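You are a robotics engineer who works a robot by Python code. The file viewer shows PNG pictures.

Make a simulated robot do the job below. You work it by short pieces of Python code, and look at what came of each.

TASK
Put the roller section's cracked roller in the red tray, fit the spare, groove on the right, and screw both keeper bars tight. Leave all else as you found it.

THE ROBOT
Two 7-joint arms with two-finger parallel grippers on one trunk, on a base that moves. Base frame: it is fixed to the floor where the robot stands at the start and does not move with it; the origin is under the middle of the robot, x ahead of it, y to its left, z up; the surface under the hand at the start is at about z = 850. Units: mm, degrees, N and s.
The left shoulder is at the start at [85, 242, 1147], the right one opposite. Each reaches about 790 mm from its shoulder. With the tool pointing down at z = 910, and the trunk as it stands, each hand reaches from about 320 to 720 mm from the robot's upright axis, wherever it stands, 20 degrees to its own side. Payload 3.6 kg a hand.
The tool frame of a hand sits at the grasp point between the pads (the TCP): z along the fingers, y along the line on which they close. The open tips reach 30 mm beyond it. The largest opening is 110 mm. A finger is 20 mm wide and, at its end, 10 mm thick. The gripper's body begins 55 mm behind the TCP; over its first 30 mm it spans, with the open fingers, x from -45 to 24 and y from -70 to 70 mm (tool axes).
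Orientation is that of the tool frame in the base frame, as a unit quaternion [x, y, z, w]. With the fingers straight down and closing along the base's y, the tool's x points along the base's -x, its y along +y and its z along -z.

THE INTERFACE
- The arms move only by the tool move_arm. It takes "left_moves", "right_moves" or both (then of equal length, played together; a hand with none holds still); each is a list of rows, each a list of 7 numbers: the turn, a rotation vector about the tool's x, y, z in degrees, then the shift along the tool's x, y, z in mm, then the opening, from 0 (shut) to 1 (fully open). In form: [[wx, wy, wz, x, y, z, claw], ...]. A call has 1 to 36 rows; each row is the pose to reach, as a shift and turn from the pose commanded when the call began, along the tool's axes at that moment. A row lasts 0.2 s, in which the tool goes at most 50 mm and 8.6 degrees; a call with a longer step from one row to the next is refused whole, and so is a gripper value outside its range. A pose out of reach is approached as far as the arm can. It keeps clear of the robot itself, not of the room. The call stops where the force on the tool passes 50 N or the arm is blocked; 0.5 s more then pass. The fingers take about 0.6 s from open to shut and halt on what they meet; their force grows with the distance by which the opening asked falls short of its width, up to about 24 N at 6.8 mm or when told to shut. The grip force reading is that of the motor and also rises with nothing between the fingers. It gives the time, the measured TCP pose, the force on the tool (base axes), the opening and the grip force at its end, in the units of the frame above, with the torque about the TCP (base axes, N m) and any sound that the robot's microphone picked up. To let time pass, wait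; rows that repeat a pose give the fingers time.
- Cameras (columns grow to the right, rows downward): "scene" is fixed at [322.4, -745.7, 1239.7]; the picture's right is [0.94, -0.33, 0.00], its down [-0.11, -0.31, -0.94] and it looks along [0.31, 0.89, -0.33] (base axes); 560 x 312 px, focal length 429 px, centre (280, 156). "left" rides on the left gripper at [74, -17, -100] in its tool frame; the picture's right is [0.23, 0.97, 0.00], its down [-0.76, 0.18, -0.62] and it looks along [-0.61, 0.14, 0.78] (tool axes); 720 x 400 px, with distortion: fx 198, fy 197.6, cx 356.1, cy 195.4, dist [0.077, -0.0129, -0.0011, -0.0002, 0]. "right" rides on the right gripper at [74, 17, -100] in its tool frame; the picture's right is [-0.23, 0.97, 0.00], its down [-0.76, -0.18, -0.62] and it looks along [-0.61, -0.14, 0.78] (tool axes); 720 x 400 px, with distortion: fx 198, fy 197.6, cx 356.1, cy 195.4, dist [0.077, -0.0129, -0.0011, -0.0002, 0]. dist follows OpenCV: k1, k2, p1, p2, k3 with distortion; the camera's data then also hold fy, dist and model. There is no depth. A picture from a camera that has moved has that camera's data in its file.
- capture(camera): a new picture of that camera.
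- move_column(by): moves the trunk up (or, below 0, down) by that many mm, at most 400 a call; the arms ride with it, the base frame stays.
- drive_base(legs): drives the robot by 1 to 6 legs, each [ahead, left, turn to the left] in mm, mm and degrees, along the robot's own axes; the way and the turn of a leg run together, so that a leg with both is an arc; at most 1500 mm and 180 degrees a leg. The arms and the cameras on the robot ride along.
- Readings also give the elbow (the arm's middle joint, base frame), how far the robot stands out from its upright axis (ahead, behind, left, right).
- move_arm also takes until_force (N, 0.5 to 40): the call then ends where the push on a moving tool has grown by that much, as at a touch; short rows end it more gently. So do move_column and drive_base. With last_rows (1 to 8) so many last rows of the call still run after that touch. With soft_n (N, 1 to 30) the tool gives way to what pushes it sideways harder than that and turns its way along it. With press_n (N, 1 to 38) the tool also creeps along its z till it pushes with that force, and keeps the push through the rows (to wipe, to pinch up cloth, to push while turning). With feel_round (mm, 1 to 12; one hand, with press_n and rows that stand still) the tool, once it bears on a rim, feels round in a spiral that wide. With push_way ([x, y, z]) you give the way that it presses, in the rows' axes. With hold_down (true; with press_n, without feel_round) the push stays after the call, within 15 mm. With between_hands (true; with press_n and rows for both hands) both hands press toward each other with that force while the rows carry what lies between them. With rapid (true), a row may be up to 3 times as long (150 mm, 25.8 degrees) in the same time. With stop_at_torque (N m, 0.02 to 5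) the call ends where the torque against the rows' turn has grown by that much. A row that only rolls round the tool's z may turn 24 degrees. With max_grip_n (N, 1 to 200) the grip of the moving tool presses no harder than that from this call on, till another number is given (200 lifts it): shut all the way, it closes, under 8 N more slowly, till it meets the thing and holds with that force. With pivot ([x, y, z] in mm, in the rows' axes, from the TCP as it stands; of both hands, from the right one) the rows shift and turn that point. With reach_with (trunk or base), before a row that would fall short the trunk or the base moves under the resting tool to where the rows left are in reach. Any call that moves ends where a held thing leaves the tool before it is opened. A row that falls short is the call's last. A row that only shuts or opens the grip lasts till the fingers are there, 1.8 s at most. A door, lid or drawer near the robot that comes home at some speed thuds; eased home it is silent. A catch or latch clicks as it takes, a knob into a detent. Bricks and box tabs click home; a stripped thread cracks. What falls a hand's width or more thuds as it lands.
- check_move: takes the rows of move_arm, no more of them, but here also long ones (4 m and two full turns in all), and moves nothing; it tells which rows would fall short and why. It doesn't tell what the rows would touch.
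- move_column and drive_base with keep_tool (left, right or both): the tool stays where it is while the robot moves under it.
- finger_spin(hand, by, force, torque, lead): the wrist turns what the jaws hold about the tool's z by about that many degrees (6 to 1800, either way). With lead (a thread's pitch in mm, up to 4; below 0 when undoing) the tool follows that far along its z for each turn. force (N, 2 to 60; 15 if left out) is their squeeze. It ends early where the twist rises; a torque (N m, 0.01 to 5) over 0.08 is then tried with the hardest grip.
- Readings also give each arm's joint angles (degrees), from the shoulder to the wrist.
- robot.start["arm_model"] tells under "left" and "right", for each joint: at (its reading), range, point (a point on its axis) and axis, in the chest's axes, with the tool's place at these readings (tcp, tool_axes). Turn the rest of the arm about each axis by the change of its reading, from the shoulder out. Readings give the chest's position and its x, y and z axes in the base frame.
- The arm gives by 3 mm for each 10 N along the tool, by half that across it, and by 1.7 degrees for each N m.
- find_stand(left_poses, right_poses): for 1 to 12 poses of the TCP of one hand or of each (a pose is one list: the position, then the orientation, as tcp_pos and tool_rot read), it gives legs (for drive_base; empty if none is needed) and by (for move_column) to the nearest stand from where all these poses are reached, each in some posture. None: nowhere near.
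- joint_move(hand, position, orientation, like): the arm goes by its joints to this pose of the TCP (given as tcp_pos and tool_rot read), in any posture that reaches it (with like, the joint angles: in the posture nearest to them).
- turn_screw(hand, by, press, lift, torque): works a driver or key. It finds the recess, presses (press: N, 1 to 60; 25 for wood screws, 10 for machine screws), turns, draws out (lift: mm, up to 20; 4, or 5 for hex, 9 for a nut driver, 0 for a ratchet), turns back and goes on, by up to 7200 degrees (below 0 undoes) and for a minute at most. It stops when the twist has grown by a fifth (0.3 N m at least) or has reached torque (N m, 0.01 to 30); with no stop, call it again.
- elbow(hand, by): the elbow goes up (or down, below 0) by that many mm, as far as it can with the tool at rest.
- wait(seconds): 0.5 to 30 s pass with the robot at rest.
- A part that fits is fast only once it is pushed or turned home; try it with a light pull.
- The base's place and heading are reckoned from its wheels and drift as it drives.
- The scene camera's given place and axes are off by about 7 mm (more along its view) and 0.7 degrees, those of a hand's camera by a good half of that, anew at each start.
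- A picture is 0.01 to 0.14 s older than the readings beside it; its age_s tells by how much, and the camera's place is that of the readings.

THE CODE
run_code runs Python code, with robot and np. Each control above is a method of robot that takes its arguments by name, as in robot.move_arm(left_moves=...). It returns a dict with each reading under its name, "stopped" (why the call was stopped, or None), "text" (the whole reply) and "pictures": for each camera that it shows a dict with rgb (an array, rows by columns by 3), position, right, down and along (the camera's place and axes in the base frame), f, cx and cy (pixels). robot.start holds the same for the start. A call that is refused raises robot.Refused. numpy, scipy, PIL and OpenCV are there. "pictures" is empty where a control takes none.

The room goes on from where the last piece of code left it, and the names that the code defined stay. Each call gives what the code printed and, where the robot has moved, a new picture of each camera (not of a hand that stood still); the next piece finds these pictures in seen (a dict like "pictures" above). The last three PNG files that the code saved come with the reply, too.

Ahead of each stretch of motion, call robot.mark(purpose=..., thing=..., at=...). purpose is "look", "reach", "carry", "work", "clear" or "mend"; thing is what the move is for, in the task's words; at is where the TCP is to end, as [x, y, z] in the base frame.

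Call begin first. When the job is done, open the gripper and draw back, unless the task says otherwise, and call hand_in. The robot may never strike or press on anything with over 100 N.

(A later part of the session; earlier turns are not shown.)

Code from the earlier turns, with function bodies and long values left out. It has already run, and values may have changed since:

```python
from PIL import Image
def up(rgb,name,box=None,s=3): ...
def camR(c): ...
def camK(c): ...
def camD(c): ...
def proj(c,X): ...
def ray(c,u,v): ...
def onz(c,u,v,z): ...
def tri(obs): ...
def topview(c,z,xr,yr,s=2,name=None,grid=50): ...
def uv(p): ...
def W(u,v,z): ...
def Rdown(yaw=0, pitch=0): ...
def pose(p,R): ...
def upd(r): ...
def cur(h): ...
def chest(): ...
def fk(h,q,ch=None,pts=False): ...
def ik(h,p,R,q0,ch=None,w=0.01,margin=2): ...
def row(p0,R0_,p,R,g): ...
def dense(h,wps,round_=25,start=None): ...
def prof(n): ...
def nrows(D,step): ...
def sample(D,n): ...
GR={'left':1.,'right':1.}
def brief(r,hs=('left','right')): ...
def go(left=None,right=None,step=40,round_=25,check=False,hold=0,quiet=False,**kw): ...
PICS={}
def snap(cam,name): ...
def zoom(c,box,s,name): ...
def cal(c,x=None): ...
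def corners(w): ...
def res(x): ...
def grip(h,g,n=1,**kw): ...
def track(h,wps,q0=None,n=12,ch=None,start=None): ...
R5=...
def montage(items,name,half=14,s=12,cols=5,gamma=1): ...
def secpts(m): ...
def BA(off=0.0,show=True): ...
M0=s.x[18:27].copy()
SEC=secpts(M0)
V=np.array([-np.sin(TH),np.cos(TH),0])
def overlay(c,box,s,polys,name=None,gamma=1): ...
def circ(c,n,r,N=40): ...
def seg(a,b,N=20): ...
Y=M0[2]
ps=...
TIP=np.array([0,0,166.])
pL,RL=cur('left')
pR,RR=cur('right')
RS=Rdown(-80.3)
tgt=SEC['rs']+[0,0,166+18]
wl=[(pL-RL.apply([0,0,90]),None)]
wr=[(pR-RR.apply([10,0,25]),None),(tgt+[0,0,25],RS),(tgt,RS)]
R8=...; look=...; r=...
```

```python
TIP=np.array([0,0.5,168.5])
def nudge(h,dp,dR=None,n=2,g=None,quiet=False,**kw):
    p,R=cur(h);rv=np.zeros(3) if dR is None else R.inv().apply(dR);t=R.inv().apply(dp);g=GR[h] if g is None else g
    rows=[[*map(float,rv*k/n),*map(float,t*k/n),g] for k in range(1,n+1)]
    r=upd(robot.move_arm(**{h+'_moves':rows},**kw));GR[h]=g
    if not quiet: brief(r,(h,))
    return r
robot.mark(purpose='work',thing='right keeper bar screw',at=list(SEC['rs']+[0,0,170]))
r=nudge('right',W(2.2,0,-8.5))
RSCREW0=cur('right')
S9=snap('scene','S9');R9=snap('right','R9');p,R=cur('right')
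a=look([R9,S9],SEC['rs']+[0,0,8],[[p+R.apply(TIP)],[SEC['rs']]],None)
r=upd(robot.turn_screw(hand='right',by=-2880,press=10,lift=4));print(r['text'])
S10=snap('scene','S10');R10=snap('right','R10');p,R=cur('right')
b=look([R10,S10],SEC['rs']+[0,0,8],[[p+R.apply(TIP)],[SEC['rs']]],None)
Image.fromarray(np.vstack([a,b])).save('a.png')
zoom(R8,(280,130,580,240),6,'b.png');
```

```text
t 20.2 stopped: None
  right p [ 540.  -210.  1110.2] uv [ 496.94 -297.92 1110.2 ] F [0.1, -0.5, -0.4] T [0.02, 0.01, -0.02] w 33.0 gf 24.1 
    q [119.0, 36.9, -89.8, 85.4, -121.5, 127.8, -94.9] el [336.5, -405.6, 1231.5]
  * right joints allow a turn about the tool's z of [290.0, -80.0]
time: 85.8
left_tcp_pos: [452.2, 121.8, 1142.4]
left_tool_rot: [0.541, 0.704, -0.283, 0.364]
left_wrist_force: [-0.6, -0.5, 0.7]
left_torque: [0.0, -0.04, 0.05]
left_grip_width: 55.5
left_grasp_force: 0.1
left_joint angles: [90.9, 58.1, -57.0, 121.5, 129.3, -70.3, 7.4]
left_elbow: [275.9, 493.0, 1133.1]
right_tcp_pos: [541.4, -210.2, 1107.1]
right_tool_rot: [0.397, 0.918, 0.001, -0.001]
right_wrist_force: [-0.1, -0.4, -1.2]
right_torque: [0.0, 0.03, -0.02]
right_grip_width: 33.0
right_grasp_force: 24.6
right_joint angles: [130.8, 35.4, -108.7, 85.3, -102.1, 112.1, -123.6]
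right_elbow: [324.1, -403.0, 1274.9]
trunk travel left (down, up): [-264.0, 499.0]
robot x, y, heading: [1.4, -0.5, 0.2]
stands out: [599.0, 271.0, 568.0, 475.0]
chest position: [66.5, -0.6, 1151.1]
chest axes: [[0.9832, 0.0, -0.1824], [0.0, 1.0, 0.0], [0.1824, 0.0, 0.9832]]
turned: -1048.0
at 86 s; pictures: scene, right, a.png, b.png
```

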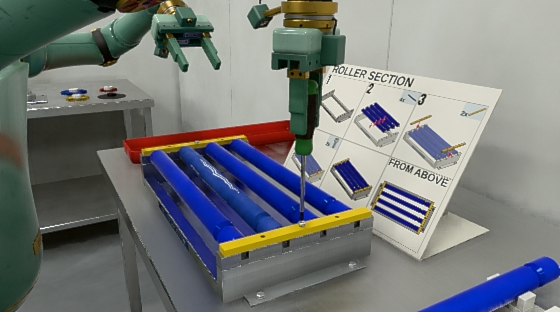

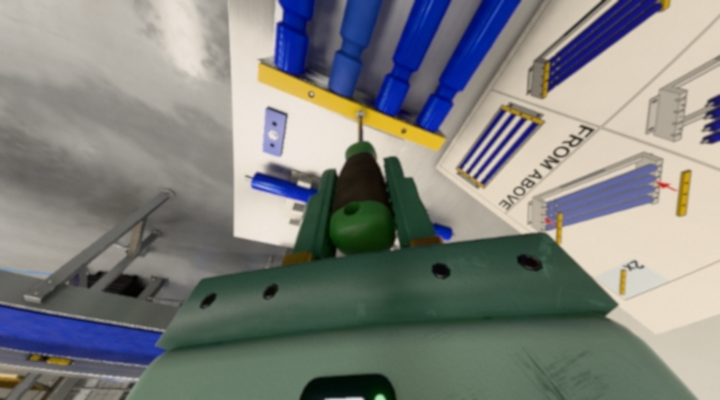

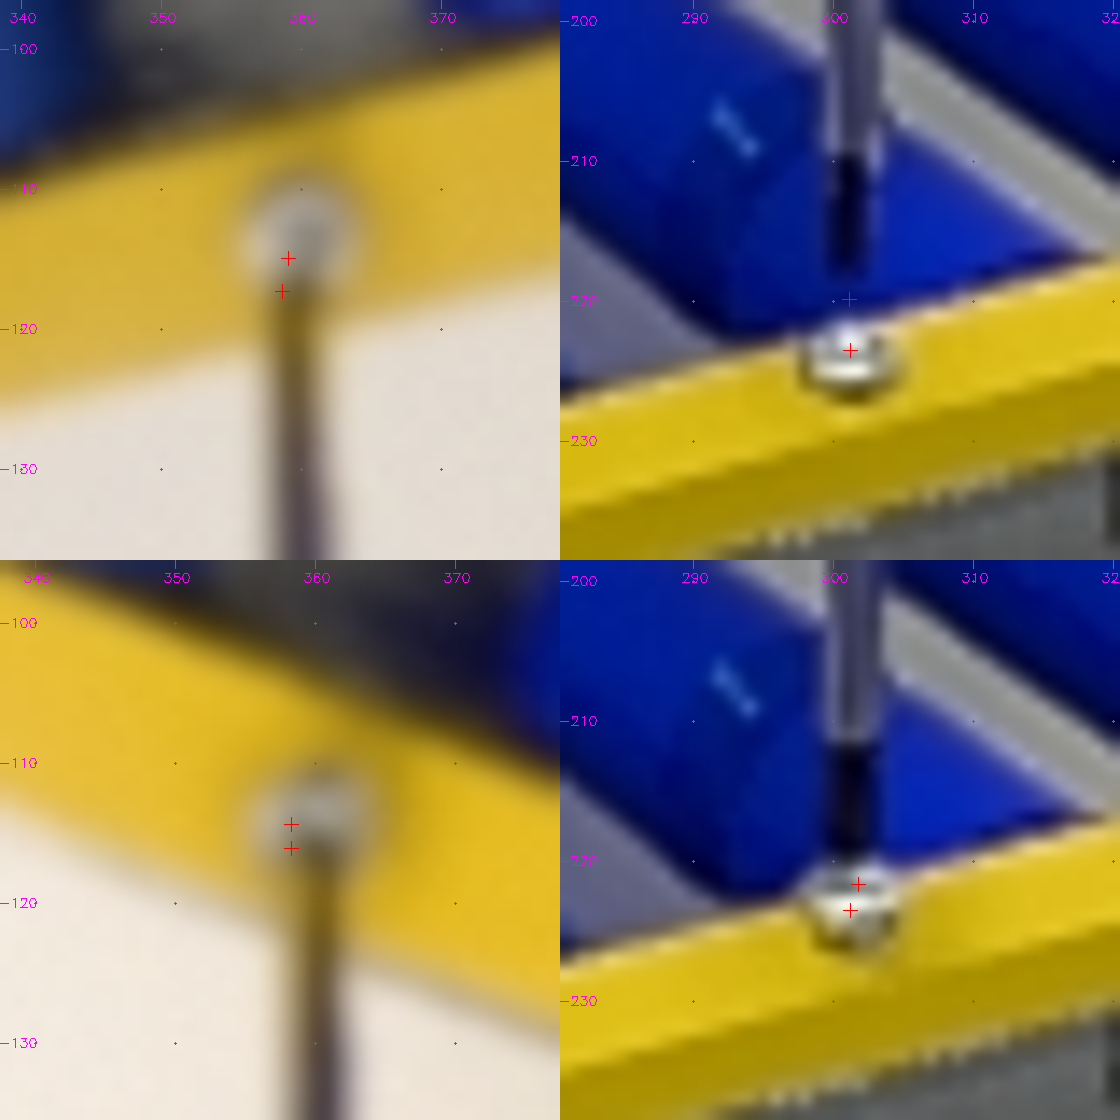

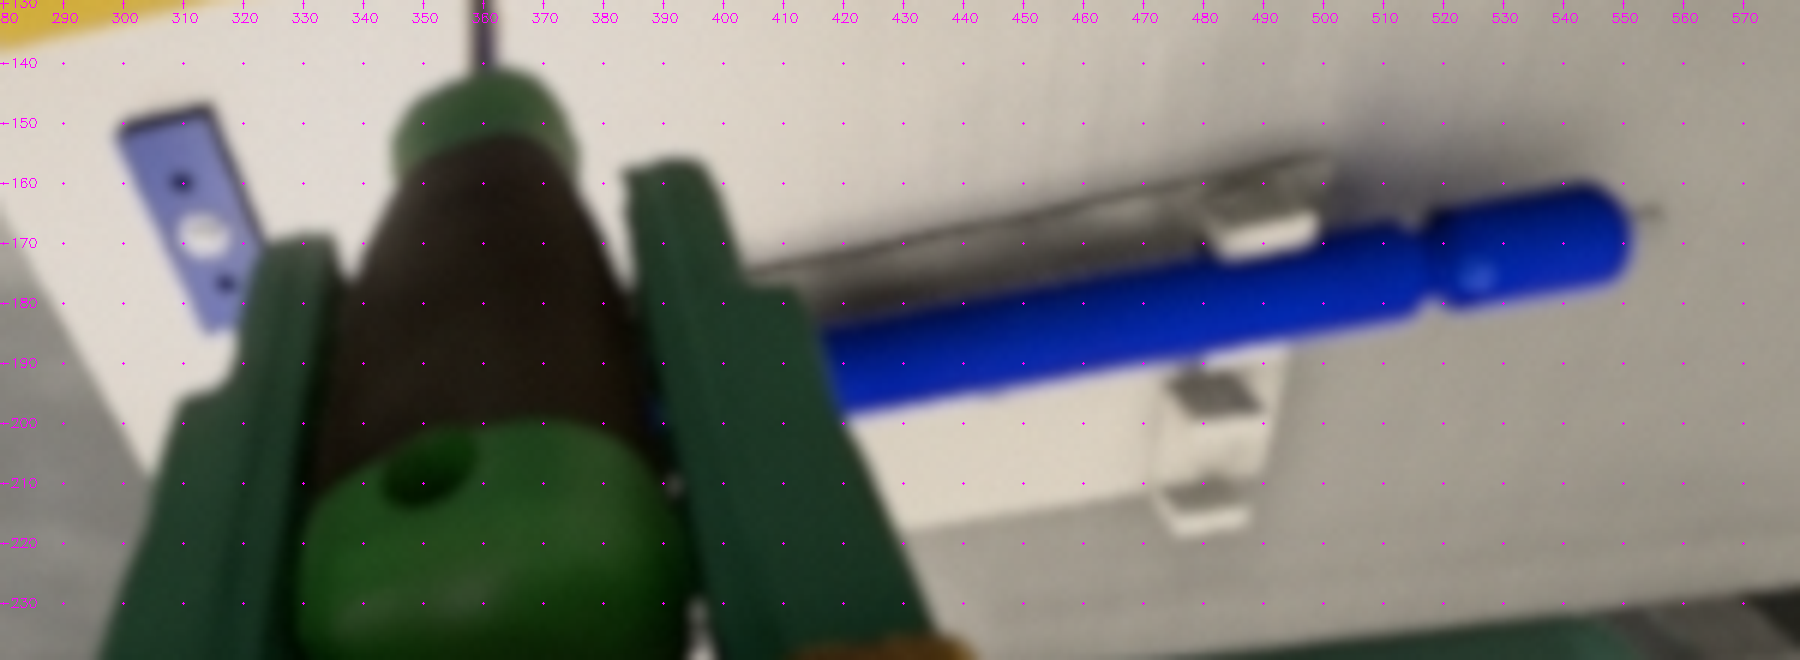

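```python
TIP=np.array([0,1.2,167.])
def screw(by,pt,tag,cams=('right','scene'),**kw):
    kw.setdefault('press',10);kw.setdefault('lift',4)
    r=upd(robot.turn_screw(hand='right',by=by,**kw));brief(r,('right',))
    p,R=cur('right');print('tip',uv(p+R.apply(TIP)),'z axis',R.apply([0,0,1])*57.3)
    cs=[snap(c,c[0].upper()+tag) for c in cams]
    return r,cs
r,cs=screw(-1800,SEC['rs'],'11')
look([S9,S10,cs[1]],SEC['rs']+[0,0,6],[],half=14,s=20);
```

```text
t 134.6 stopped: None
  right p [ 542.5 -209.1 1110.5] uv [ 499.55 -297.45 1110.5 ] F [-0.3, 0.5, -0.4] T [0.01, -0.02, 0.0] w 33.0 gf 24.0 
    q [131.8, 34.7, -109.8, 84.8, -101.5, 112.0, -108.6] el [324.3, -395.7, 1278.7]
  * turned -1090.0
tip [ 500.51 -297.8   943.5 ] z axis [ -0.02  -0.26 -57.3 ]
at 135 s; pictures: scene, right, a.png
```

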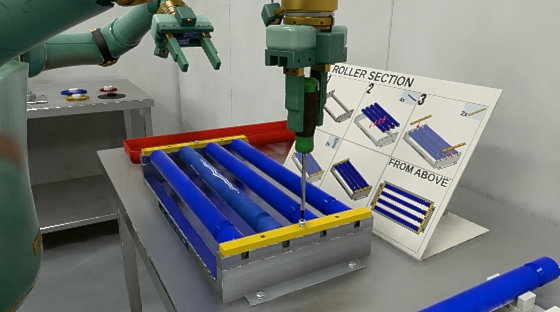

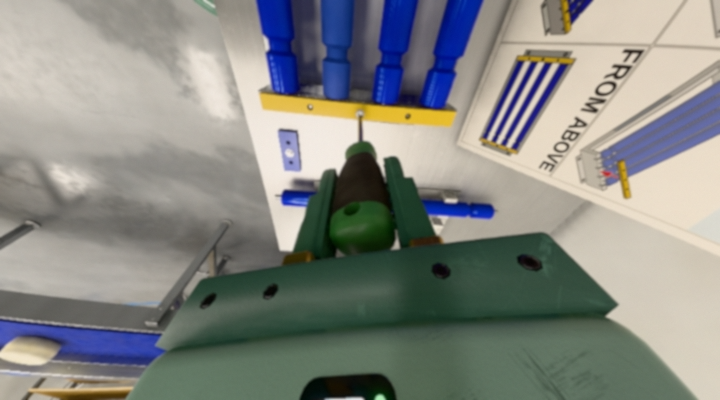

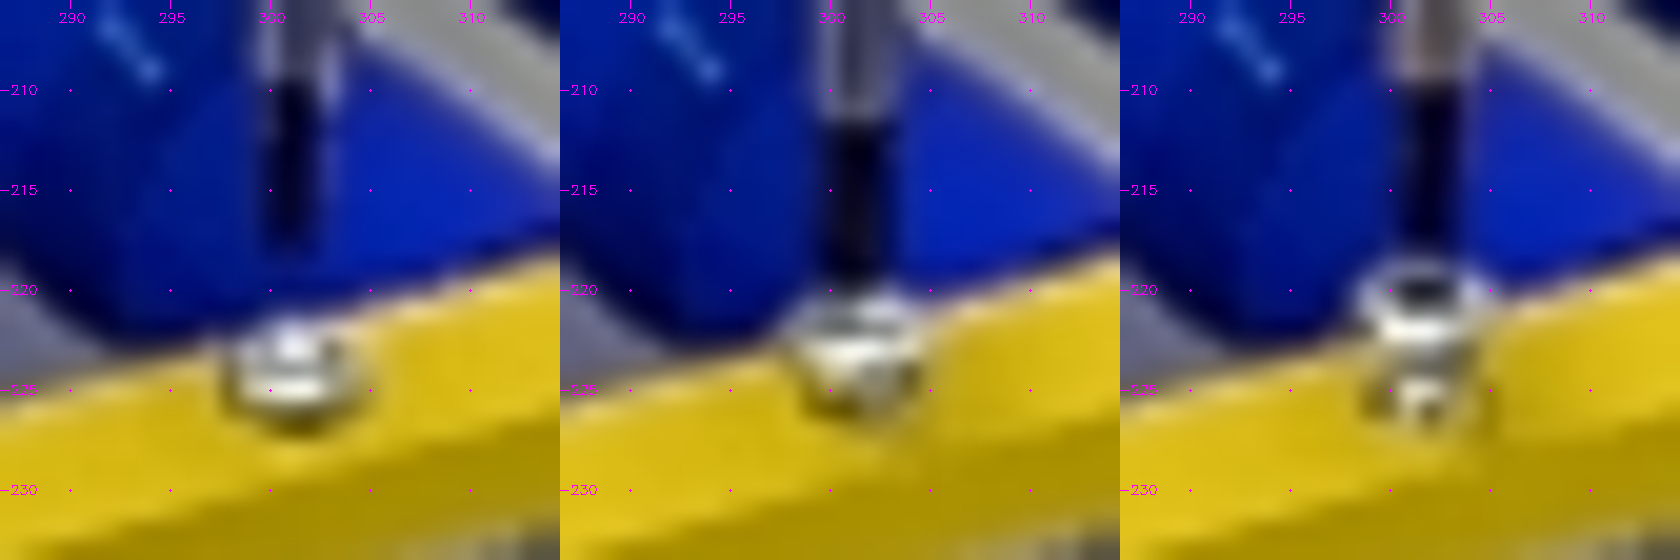

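```python
print(r['text'][-300:])
r,cs=screw(-810,SEC['rs'],'12')
look([S9,PICS['S11'],cs[1]],SEC['rs']+[0,0,6],[],half=14,s=20);
print(proj(cal(S9),[SEC['rs'],SEC['rs']+[0,0,10]]))
```

```text
]
right_elbow: [324.3, -395.7, 1278.7]
trunk travel left (down, up): [-264.0, 499.0]
robot x, y, heading: [1.4, -0.5, 0.2]
stands out: [603.0, 271.0, 568.0, 472.0]
chest position: [66.5, -0.5, 1151.1]
chest axes: [[0.9832, 0.0, -0.1823], [0.0, 1.0, -0.0001], [0.1823, 0.0001, 0.9832]]
turned: -1090.0
t 175.3 stopped: None
  right p [ 542.1 -208.5 1106.8] uv [ 499.26 -296.79 1106.8 ] F [-0.8, -0.2, -0.6] T [-0.01, 0.0, 0.01] w 32.7 gf 23.7 
    q [130.5, 35.1, -108.6, 85.1, -102.7, 112.5, -81.2] el [326.9, -396.9, 1275.0]
  * turned -808.0
tip [ 498.97 -297.21  939.8 ] z axis [ -0.49  -0.17 -57.3 ]
[[301.22 223.52]
 [301.41 217.36]]
at 175 s; pictures: scene, right, a.png
```

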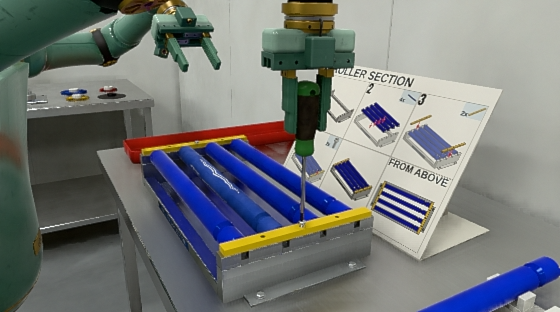

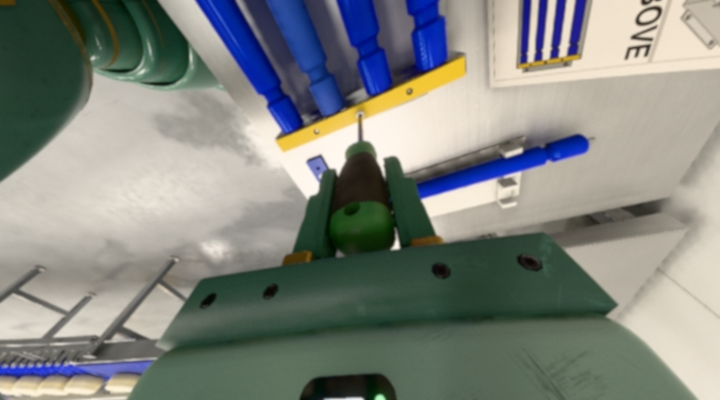

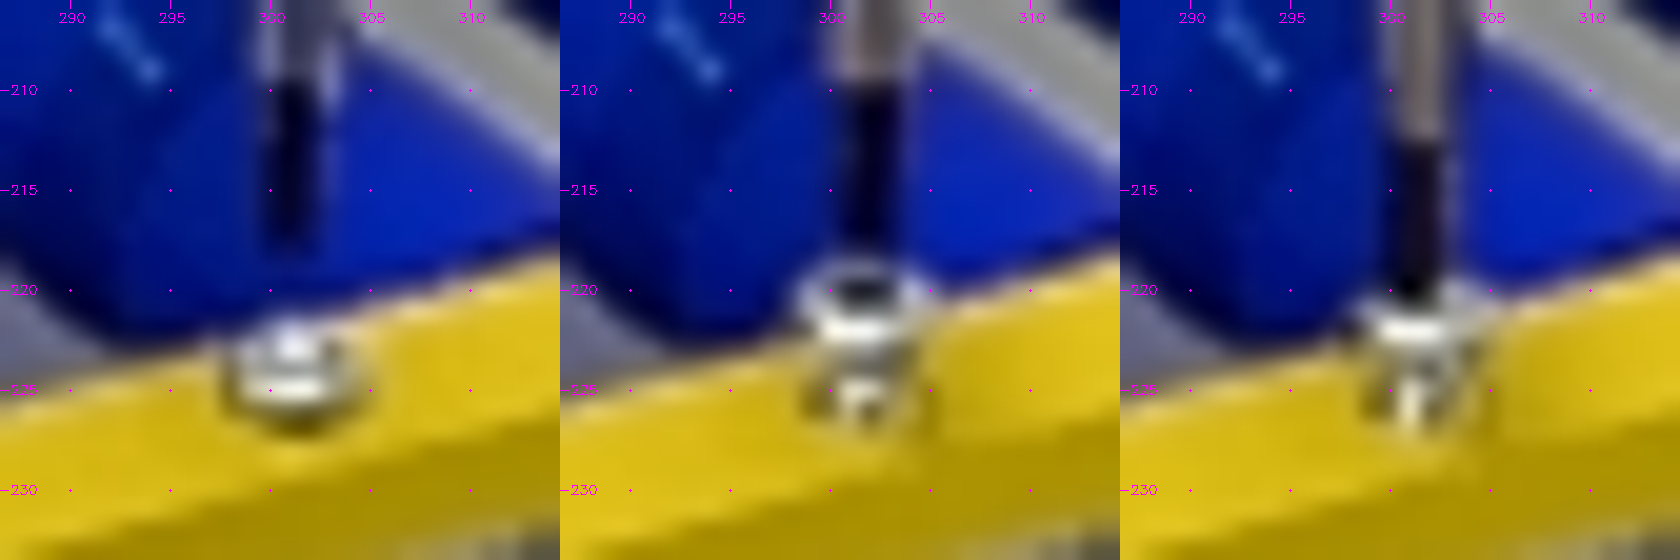

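```python
RSCREW1=cur('right')
robot.mark(purpose='clear',thing='right keeper bar screw',at=list(cur('right')[0]+[0,0,45]))
r=go(right=[(cur('right')[0]+[0,0,45],None)],step=22)
S13=snap('scene','S13');R13=snap('right','R13')
look([PICS['S12'],S13,R13],SEC['rs']+[0,0,6],[],half=14,s=20);
print([onz(cal(R8),a,b,0) for a,b in ((125,243),(158,277),(15,277))],[onz(cal(R5),a,b,0) for a,b in ((293,105),(283,107))])
```

```text
t 176.5 stopped: None
  right p [ 542.6 -209.2 1149.8] uv [ 499.63 -297.57 1149.8 ] F [0.5, 0.2, -0.5] T [-0.01, 0.02, 0.02] w 32.7 gf 23.1 
    q [135.4, 32.7, -109.6, 79.9, -101.7, 118.3, -87.1] el [317.0, -389.3, 1295.4]
  * right joints allow a turn about the tool's z of [280.0, -80.0]
[array([-1580.51, -1464.91,     0.  ]), array([-1666.83, -2014.94,     0.  ]), array([-2946.6 , -1865.32,     0.  ])] [array([-631.12, 1374.98,    0.  ]), array([-735.78, 1353.76,    0.  ])]
at 177 s; pictures: scene, right, a.png
```

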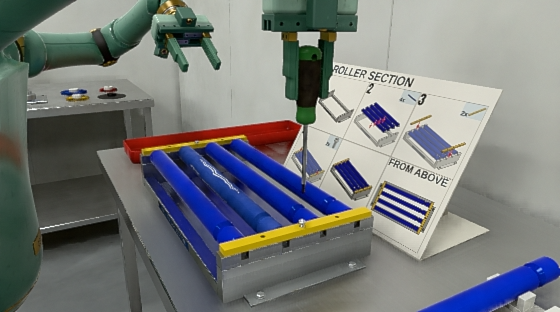

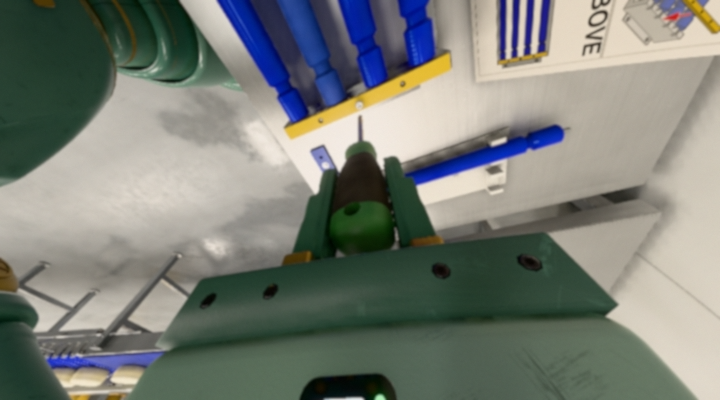

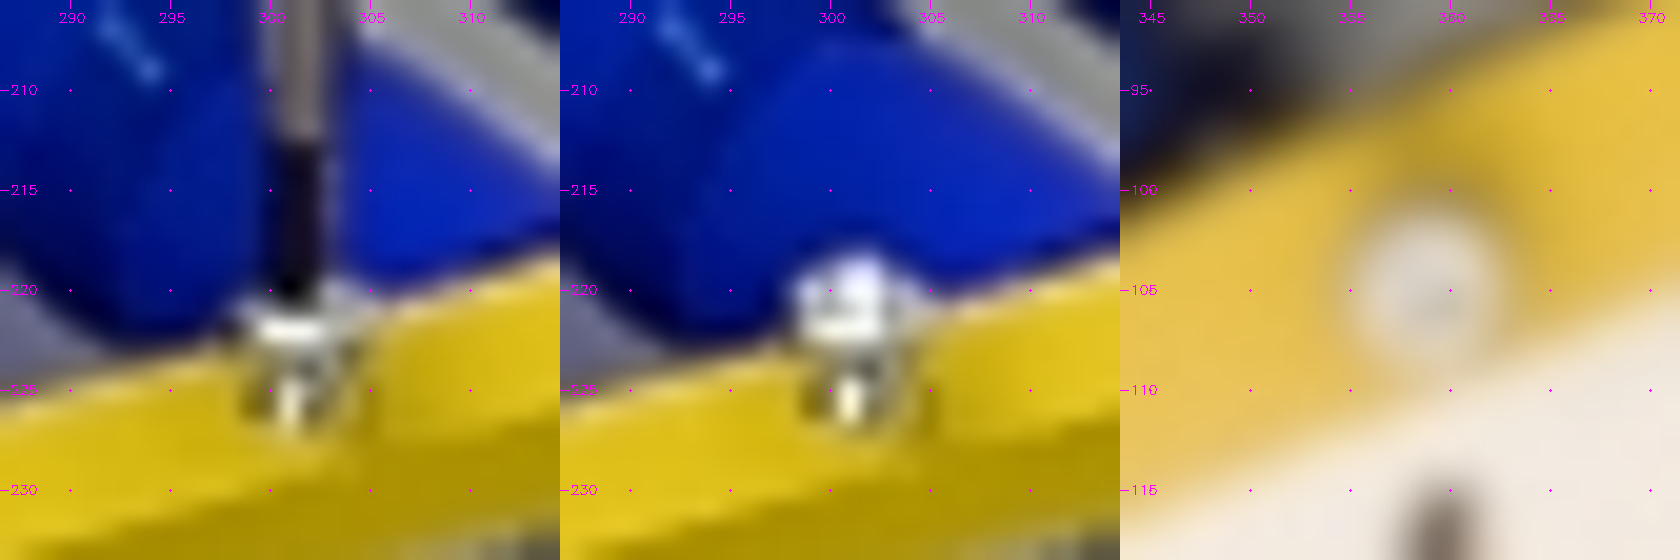

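```python
tgt=SEC['ls']+[0,0,167+22]
robot.mark(purpose='reach',thing='left keeper bar screw',at=list(tgt))
r=upd(robot.drive_base(legs=[[0,160,15]]));brief(r);print(r['robot x, y, heading'])
RS=Rdown(-70)
wr=[(tgt+[0,0,22],RS),(tgt,RS)]
if r['stopped'] is None and 'every row' in go(right=wr,check=True,round_=10):
    r=go(right=wr,round_=10)
    L14=snap('left','L14');R14=snap('right','R14');S14=snap('scene','S14')
    p,R=cur('right');print(p-tgt,(R*RS.inv()).as_rotvec(degrees=True))
    look([R14,S14,L14],SEC['ls']+[0,0,8],[[p+R.apply(TIP)],[SEC['ls']]])
```

```text
t 178.3 stopped: None
  left p [ 378.8  400.2 1141.8] uv [ 440.77  330.71 1141.8 ] F [0.2, -0.2, 0.9] T [-0.01, -0.01, 0.0] w 55.5 gf 0.2 
    q [90.8, 58.1, -57.0, 121.5, 129.3, -70.3, 7.4] el [106.4, 712.2, 1129.6]
  right p [ 556.7  106.8 1151. ] uv [ 566.73   11.55 1151.  ] F [-0.5, 0.2, -0.8] T [-0.01, 0.0, -0.01] w 32.7 gf 24.0 
    q [135.4, 32.6, -109.5, 79.8, -101.7, 118.4, -87.1] el [388.8, -124.2, 1298.7]
[-23.1, 160.0, 15.6]
8 rows: every row is in reach
t 180.9 stopped: None
  right p [ 463.3  250.5 1122.4] uv [ 498.86  168.92 1122.4 ] F [0.4, -0.1, -0.9] T [-0.03, -0.01, 0.01] w 32.7 gf 23.3 
    q [129.2, 16.2, -99.2, 85.6, -98.7, 111.6, -62.8] el [404.9, -32.8, 1289.4]
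  * right joints allow a turn about the tool's z of [240.0, -110.0]
[ 0.27  1.69 -1.75] [ 0.2   0.28 -0.3 ]
at 181 s; pictures: scene, right, left, a.png
```

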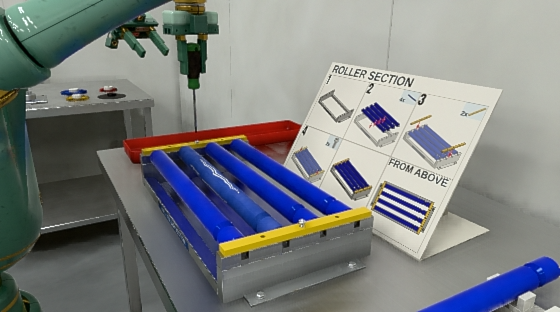

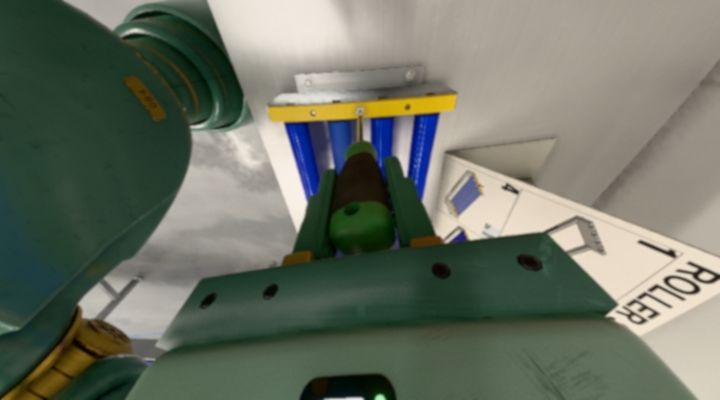

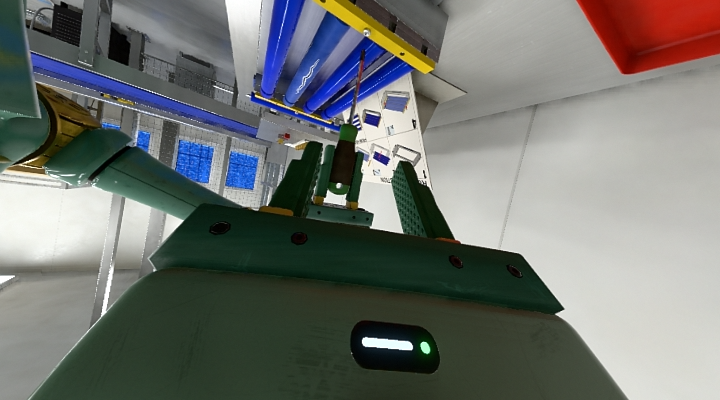

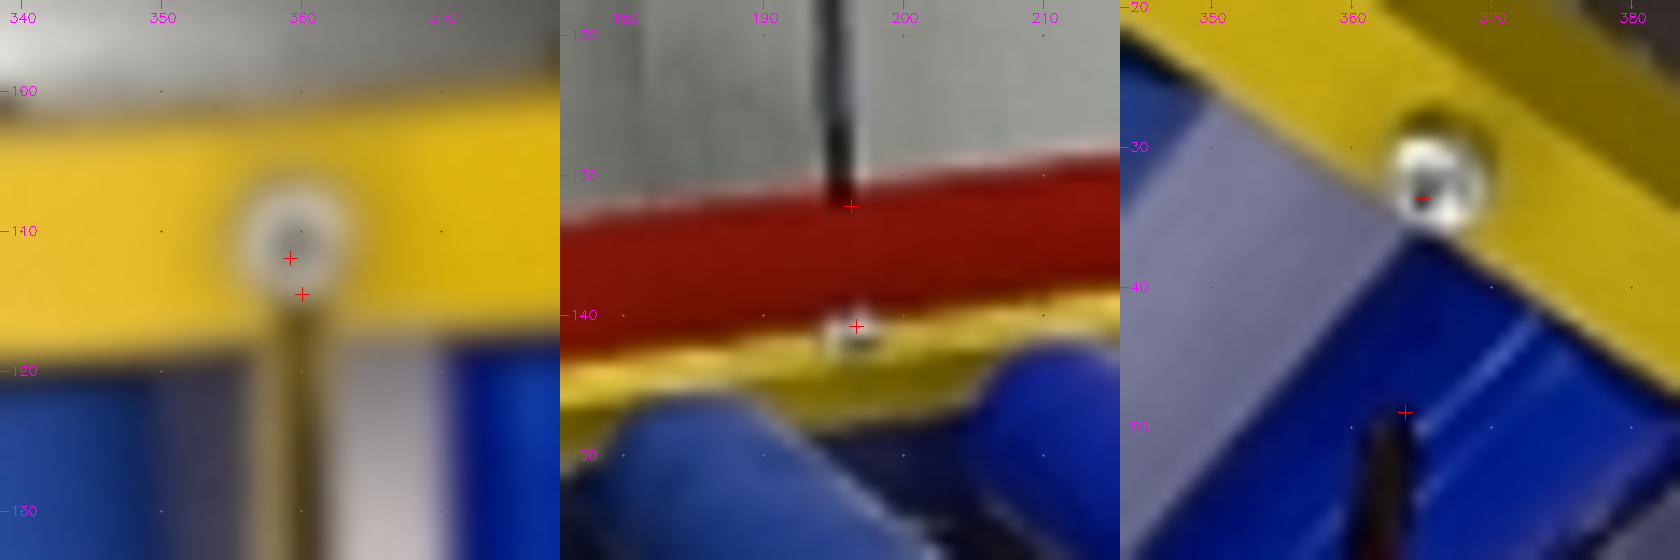

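```python
a,e1=tri([(cal(R14),359.5,110.9),(cal(S14),196.5,140.9),(cal(L14),365.6,33.0)])
b,e2=tri([(cal(R14),359.8,115.2),(cal(S14),195.4,132.4),(cal(L14),362.8,48.2)])
print(a,b,a-b,e1,e2,R.inv().apply(b-p))
dp=a-b+[0,0,6]
assert np.linalg.norm(dp[:2])<5
robot.mark(purpose='work',thing='left keeper bar screw',at=list(SEC['ls']+[0,0,170]))
r=nudge('right',dp,n=3)
LSCREW0=cur('right');L15=snap('left','L15')
r,cs=screw(-2400,SEC['ls'],'16',cams=('left','right','scene'))
look([L15,cs[0],cs[1]],SEC['ls']+[0,0,6],[],half=14,s=20);
```

```text
[463.02 249.87 934.72] [462.33 250.71 955.16] [  0.69  -0.84 -20.44] [array([-0.2,  0.1]), array([ 0.1, -0. ]), array([ 0.1, -0.1])] [array([-0.8, -0.3]), array([0.4, 0. ]), array([0. , 0.2])] [ -0.3   -0.27 167.24]
t 181.8 stopped: None
  right p [ 464.2  247.6 1109.6] uv [ 499.26  165.91 1109.6 ] F [-0.4, 0.5, -0.9] T [-0.02, 0.02, 0.03] w 32.7 gf 23.9 
    q [127.8, 16.9, -99.5, 86.9, -99.3, 110.1, -61.7] el [407.0, -32.4, 1285.0]
  * right joints allow a turn about the tool's z of [240.0, -110.0]
t 244.4 stopped: the bit has found no recess
  right p [ 463.5  243.5 1099.7] uv [ 497.88  161.99 1099.7 ] F [0.8, -0.1, -0.9] T [0.01, 0.01, 0.0] w 32.7 gf 23.7 
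    q [122.1, 18.5, -93.0, 89.2, -107.9, 115.4, 107.6] el [418.7, -41.8, 1257.4]
  * left_mean force [-0.07, -0.02, 0.01]
  * right_mean force [0.05, -0.09, 2.1]
  * turned 0.0
tip [496.71 162.03 932.7 ] z axis [ -0.04   0.16 -57.3 ]
at 244 s; pictures: scene, right, a.png
```

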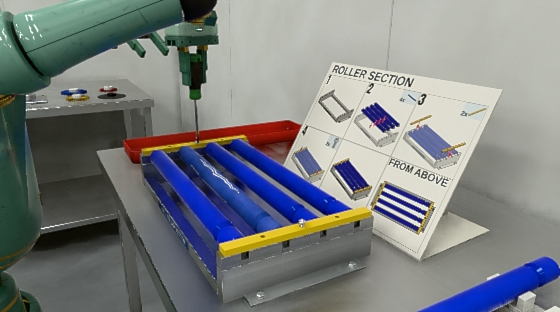

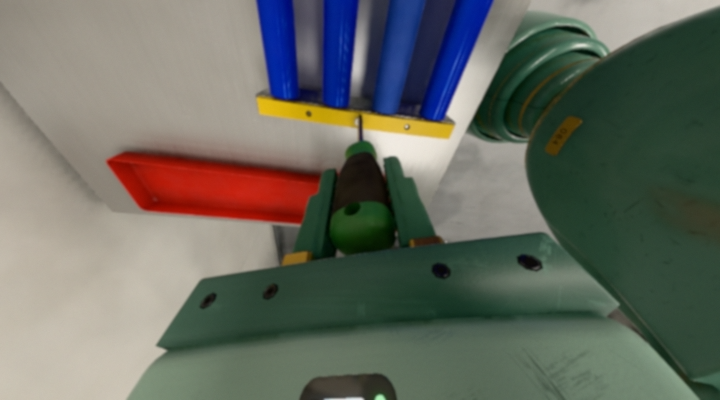

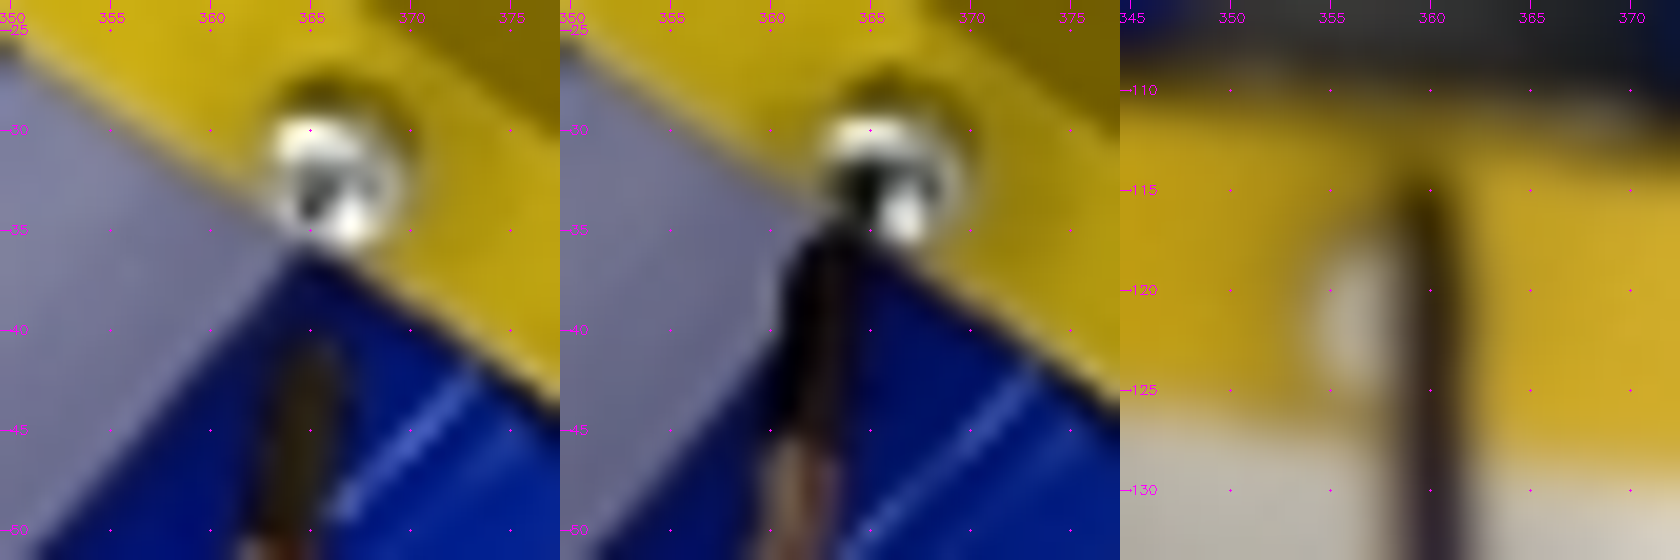

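```python
LS_A=a.copy();TIP=np.array([0,0.5,167.2])
p,R=cur('right');tgt=LS_A+[0,0,5.5]-R.apply(TIP)
robot.mark(purpose='mend',thing='left keeper bar screw',at=list(tgt))
r=go(right=[(p+[0,0,8],None),(tgt,None)],step=6,round_=1)
L17=snap('left','L17');R17=snap('right','R17');S17=snap('scene','S17')
p,R=cur('right');print(p-tgt)
look([R17,S17,L17],LS_A+[0,0,3],[[p+R.apply(TIP)],[LS_A]],half=14,s=20)
for n in ('R8','R9','R10','R11','R12','R13'):
    st=PICS[n]['st'];print(n,fk('right',st['right_joint angles'],(np.array(st['chest position']),np.array(st['chest axes']).T))[0]-st['right_tcp_pos'])
```

```text
t 245.8 stopped: None
  right p [ 463.8  249.9 1107. ] uv [ 499.25  168.25 1107.  ] F [-1.1, -0.3, -0.4] T [0.0, 0.02, 0.0] w 32.7 gf 24.1 
    q [123.0, 17.2, -92.9, 87.2, -107.5, 116.2, 106.7] el [414.4, -35.7, 1265.9]
  * right joints allow a turn about the tool's z of [70.0, -280.0]
[ 0.23  0.23 -0.42]
R8 [-0.12 -0.67  0.59]
R9 [0.64 0.78 1.14]
R10 [-0.29 -0.08  0.83]
R11 [-0.47 -0.56  0.84]
R12 [-0.15 -1.35 -0.39]
R13 [-0.29 -1.32  1.5 ]
at 246 s; pictures: scene, right, a.png
```

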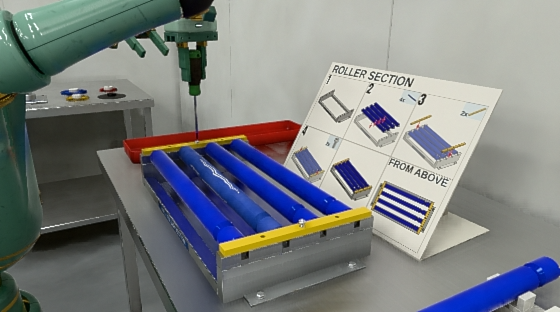

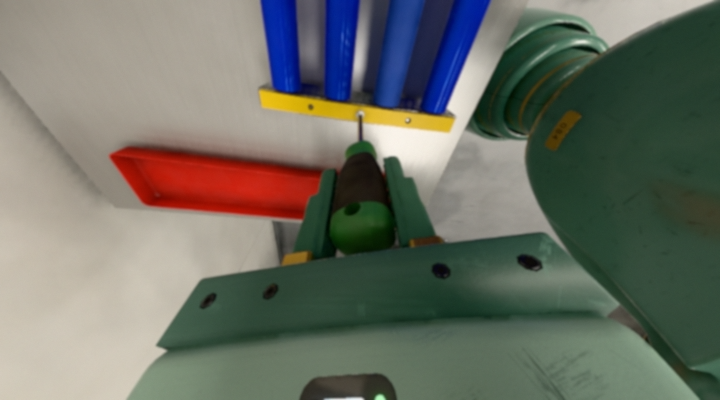

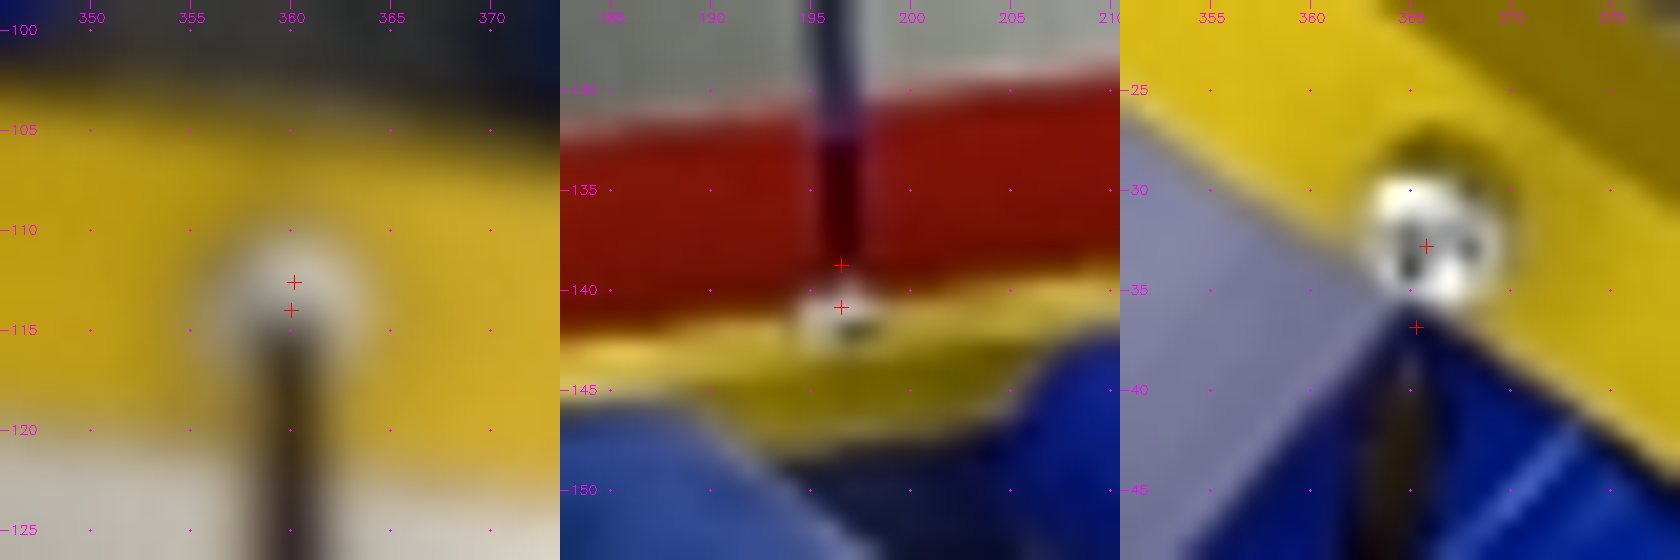

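```python
robot.mark(purpose='work',thing='left keeper bar screw',at=list(SEC['ls']+[0,0,170]))
p0_=cur('right')[0]
r=nudge('right',0.7*V,n=1);print(uv(cur('right')[0]-p0_))
if np.linalg.norm(cur('right')[0]-p0_-0.9*V)<1.3:
    LSCREW0=cur('right')
    r,cs=screw(-2400,SEC['ls'],'18',cams=('left','right','scene'))
    look([L17,cs[0],cs[1]],SEC['ls']+[0,0,6],[],half=14,s=20);
```

```text
t 246.3 stopped: None
  right p [ 463.1  250.4 1109.6] uv [ 498.65  168.86 1109.6 ] F [0.6, -0.2, -0.7] T [0.01, 0.01, 0.03] w 32.7 gf 23.7 
    q [123.1, 17.0, -92.9, 87.0, -107.5, 116.3, 106.6] el [418.7, -32.6, 1267.0]
  * right joints allow a turn about the tool's z of [70.0, -280.0]
[-0.61  0.61  2.6 ]
at 246 s; pictures: scene
```

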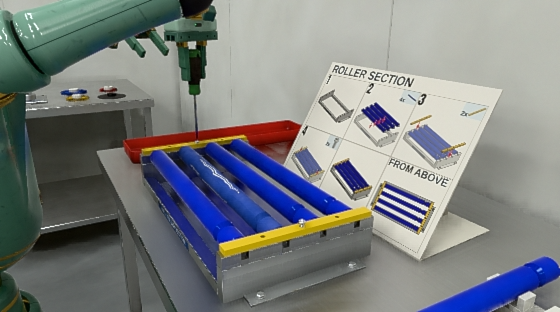

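```python
L18=snap('left','L18');R18=snap('right','R18');S18=snap('scene','S18')
p,R=cur('right')
a=look([R17,S17,L17],LS_A+[0,0,9],[],None,half=14,s=20);b=look([R18,S18,L18],LS_A+[0,0,9],[],None,half=14,s=20)
Image.fromarray(np.vstack([a,b])).save('a.png')
def fkst(h,st): return fk(h,st[h+'_joint angles'],(np.array(st['chest position']),np.array(st['chest axes']).T))
for n in ('R14','R16','R17','R18'):
    c=PICS[n];st=c['st'];p,R=c['tcp'];print(n,p,fkst('right',st)[0],c['position']-R.apply([74,17,-100.5]),st['chest position'])
for n in ('L14','L15','L16','L17','L18'):
    c=PICS[n];st=c['st'];p,R=c['tcp'];print(n,p,fkst('left',st)[0],c['position']-R.apply([74,-17,-100.5]),c['along']*57.3)
```

```text
R14 [ 463.3  250.5 1122.4] [ 462.52  249.9  1121.61] [ 463.14  249.75 1121.9 ] [42.0, 177.4, 1149.8]
R16 [ 463.5  243.5 1099.7] [ 462.65  243.32 1099.2 ] [ 464.    245.1  1099.81] [42.0, 177.3, 1150.2]
R17 [ 463.8  249.9 1107. ] [ 462.94  249.3  1108.1 ] [ 463.6   251.2  1107.11] [41.8, 177.2, 1150.3]
R18 [ 463.1  250.4 1109.6] [ 462.74  250.39 1108.86] [ 464.48  250.76 1108.62] [41.8, 177.4, 1150.3]
L14 [ 380.2  398.5 1141.1] [ 380.11  399.04 1141.45] [ 380.15  398.69 1142.27] [ 35.89 -44.59   2.71]
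L15 [ 380.3  398.4 1141.1] [ 380.21  399.07 1141.45] [ 380.25  398.59 1142.27] [ 35.89 -44.59   2.7 ]
L16 [ 380.4  398.4 1141.1] [ 380.13  398.81 1141.56] [ 380.35  398.59 1142.17] [ 35.89 -44.59   2.7 ]
L17 [ 380.3  398.3 1141.2] [ 379.96  398.7  1141.75] [ 379.79  398.2  1142.31] [ 35.89 -44.59   2.7 ]
L18 [ 380.3  398.4 1141.2] [ 379.96  398.91 1141.7 ] [ 379.98  398.56 1142.46] [ 35.89 -44.59   2.71]
at 246 s; pictures: a.png
```

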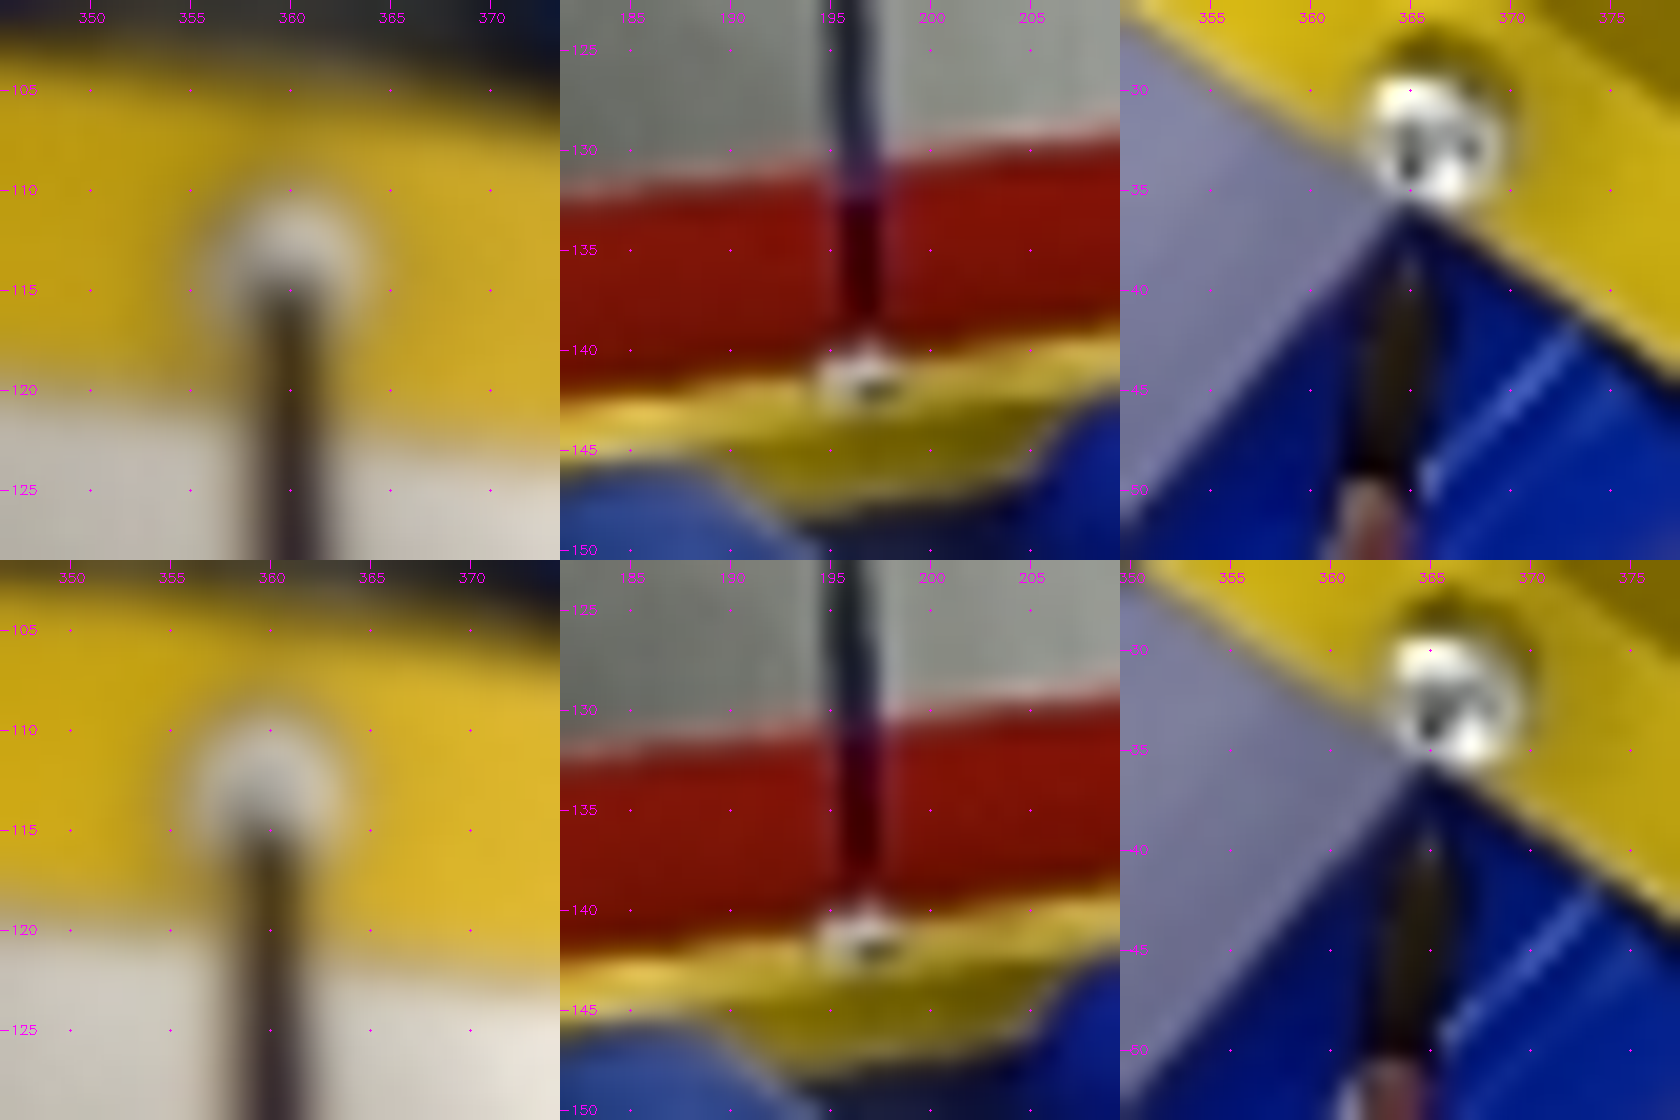

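```python
LSCREW0=cur('right')
r,cs=screw(-2400,SEC['ls'],'19',cams=('left','right','scene'))
look([L18,cs[0],cs[1]],SEC['ls']+[0,0,6],[],half=14,s=20);
```

```text
t 299.8 stopped: None
  right p [ 462.8  249.2 1107.4] uv [ 498.15  167.73 1107.4 ] F [0.5, -0.7, -0.2] T [-0.04, 0.02, 0.0] w 32.7 gf 23.4 
    q [131.2, 16.0, -104.4, 87.3, -93.5, 105.0, -125.6] el [400.9, -36.2, 1297.8]
  * turned -909.0
tip [498.6  168.14 940.2 ] z axis [  0.11  -0.01 -57.3 ]
at 300 s; pictures: scene, right, a.png
```

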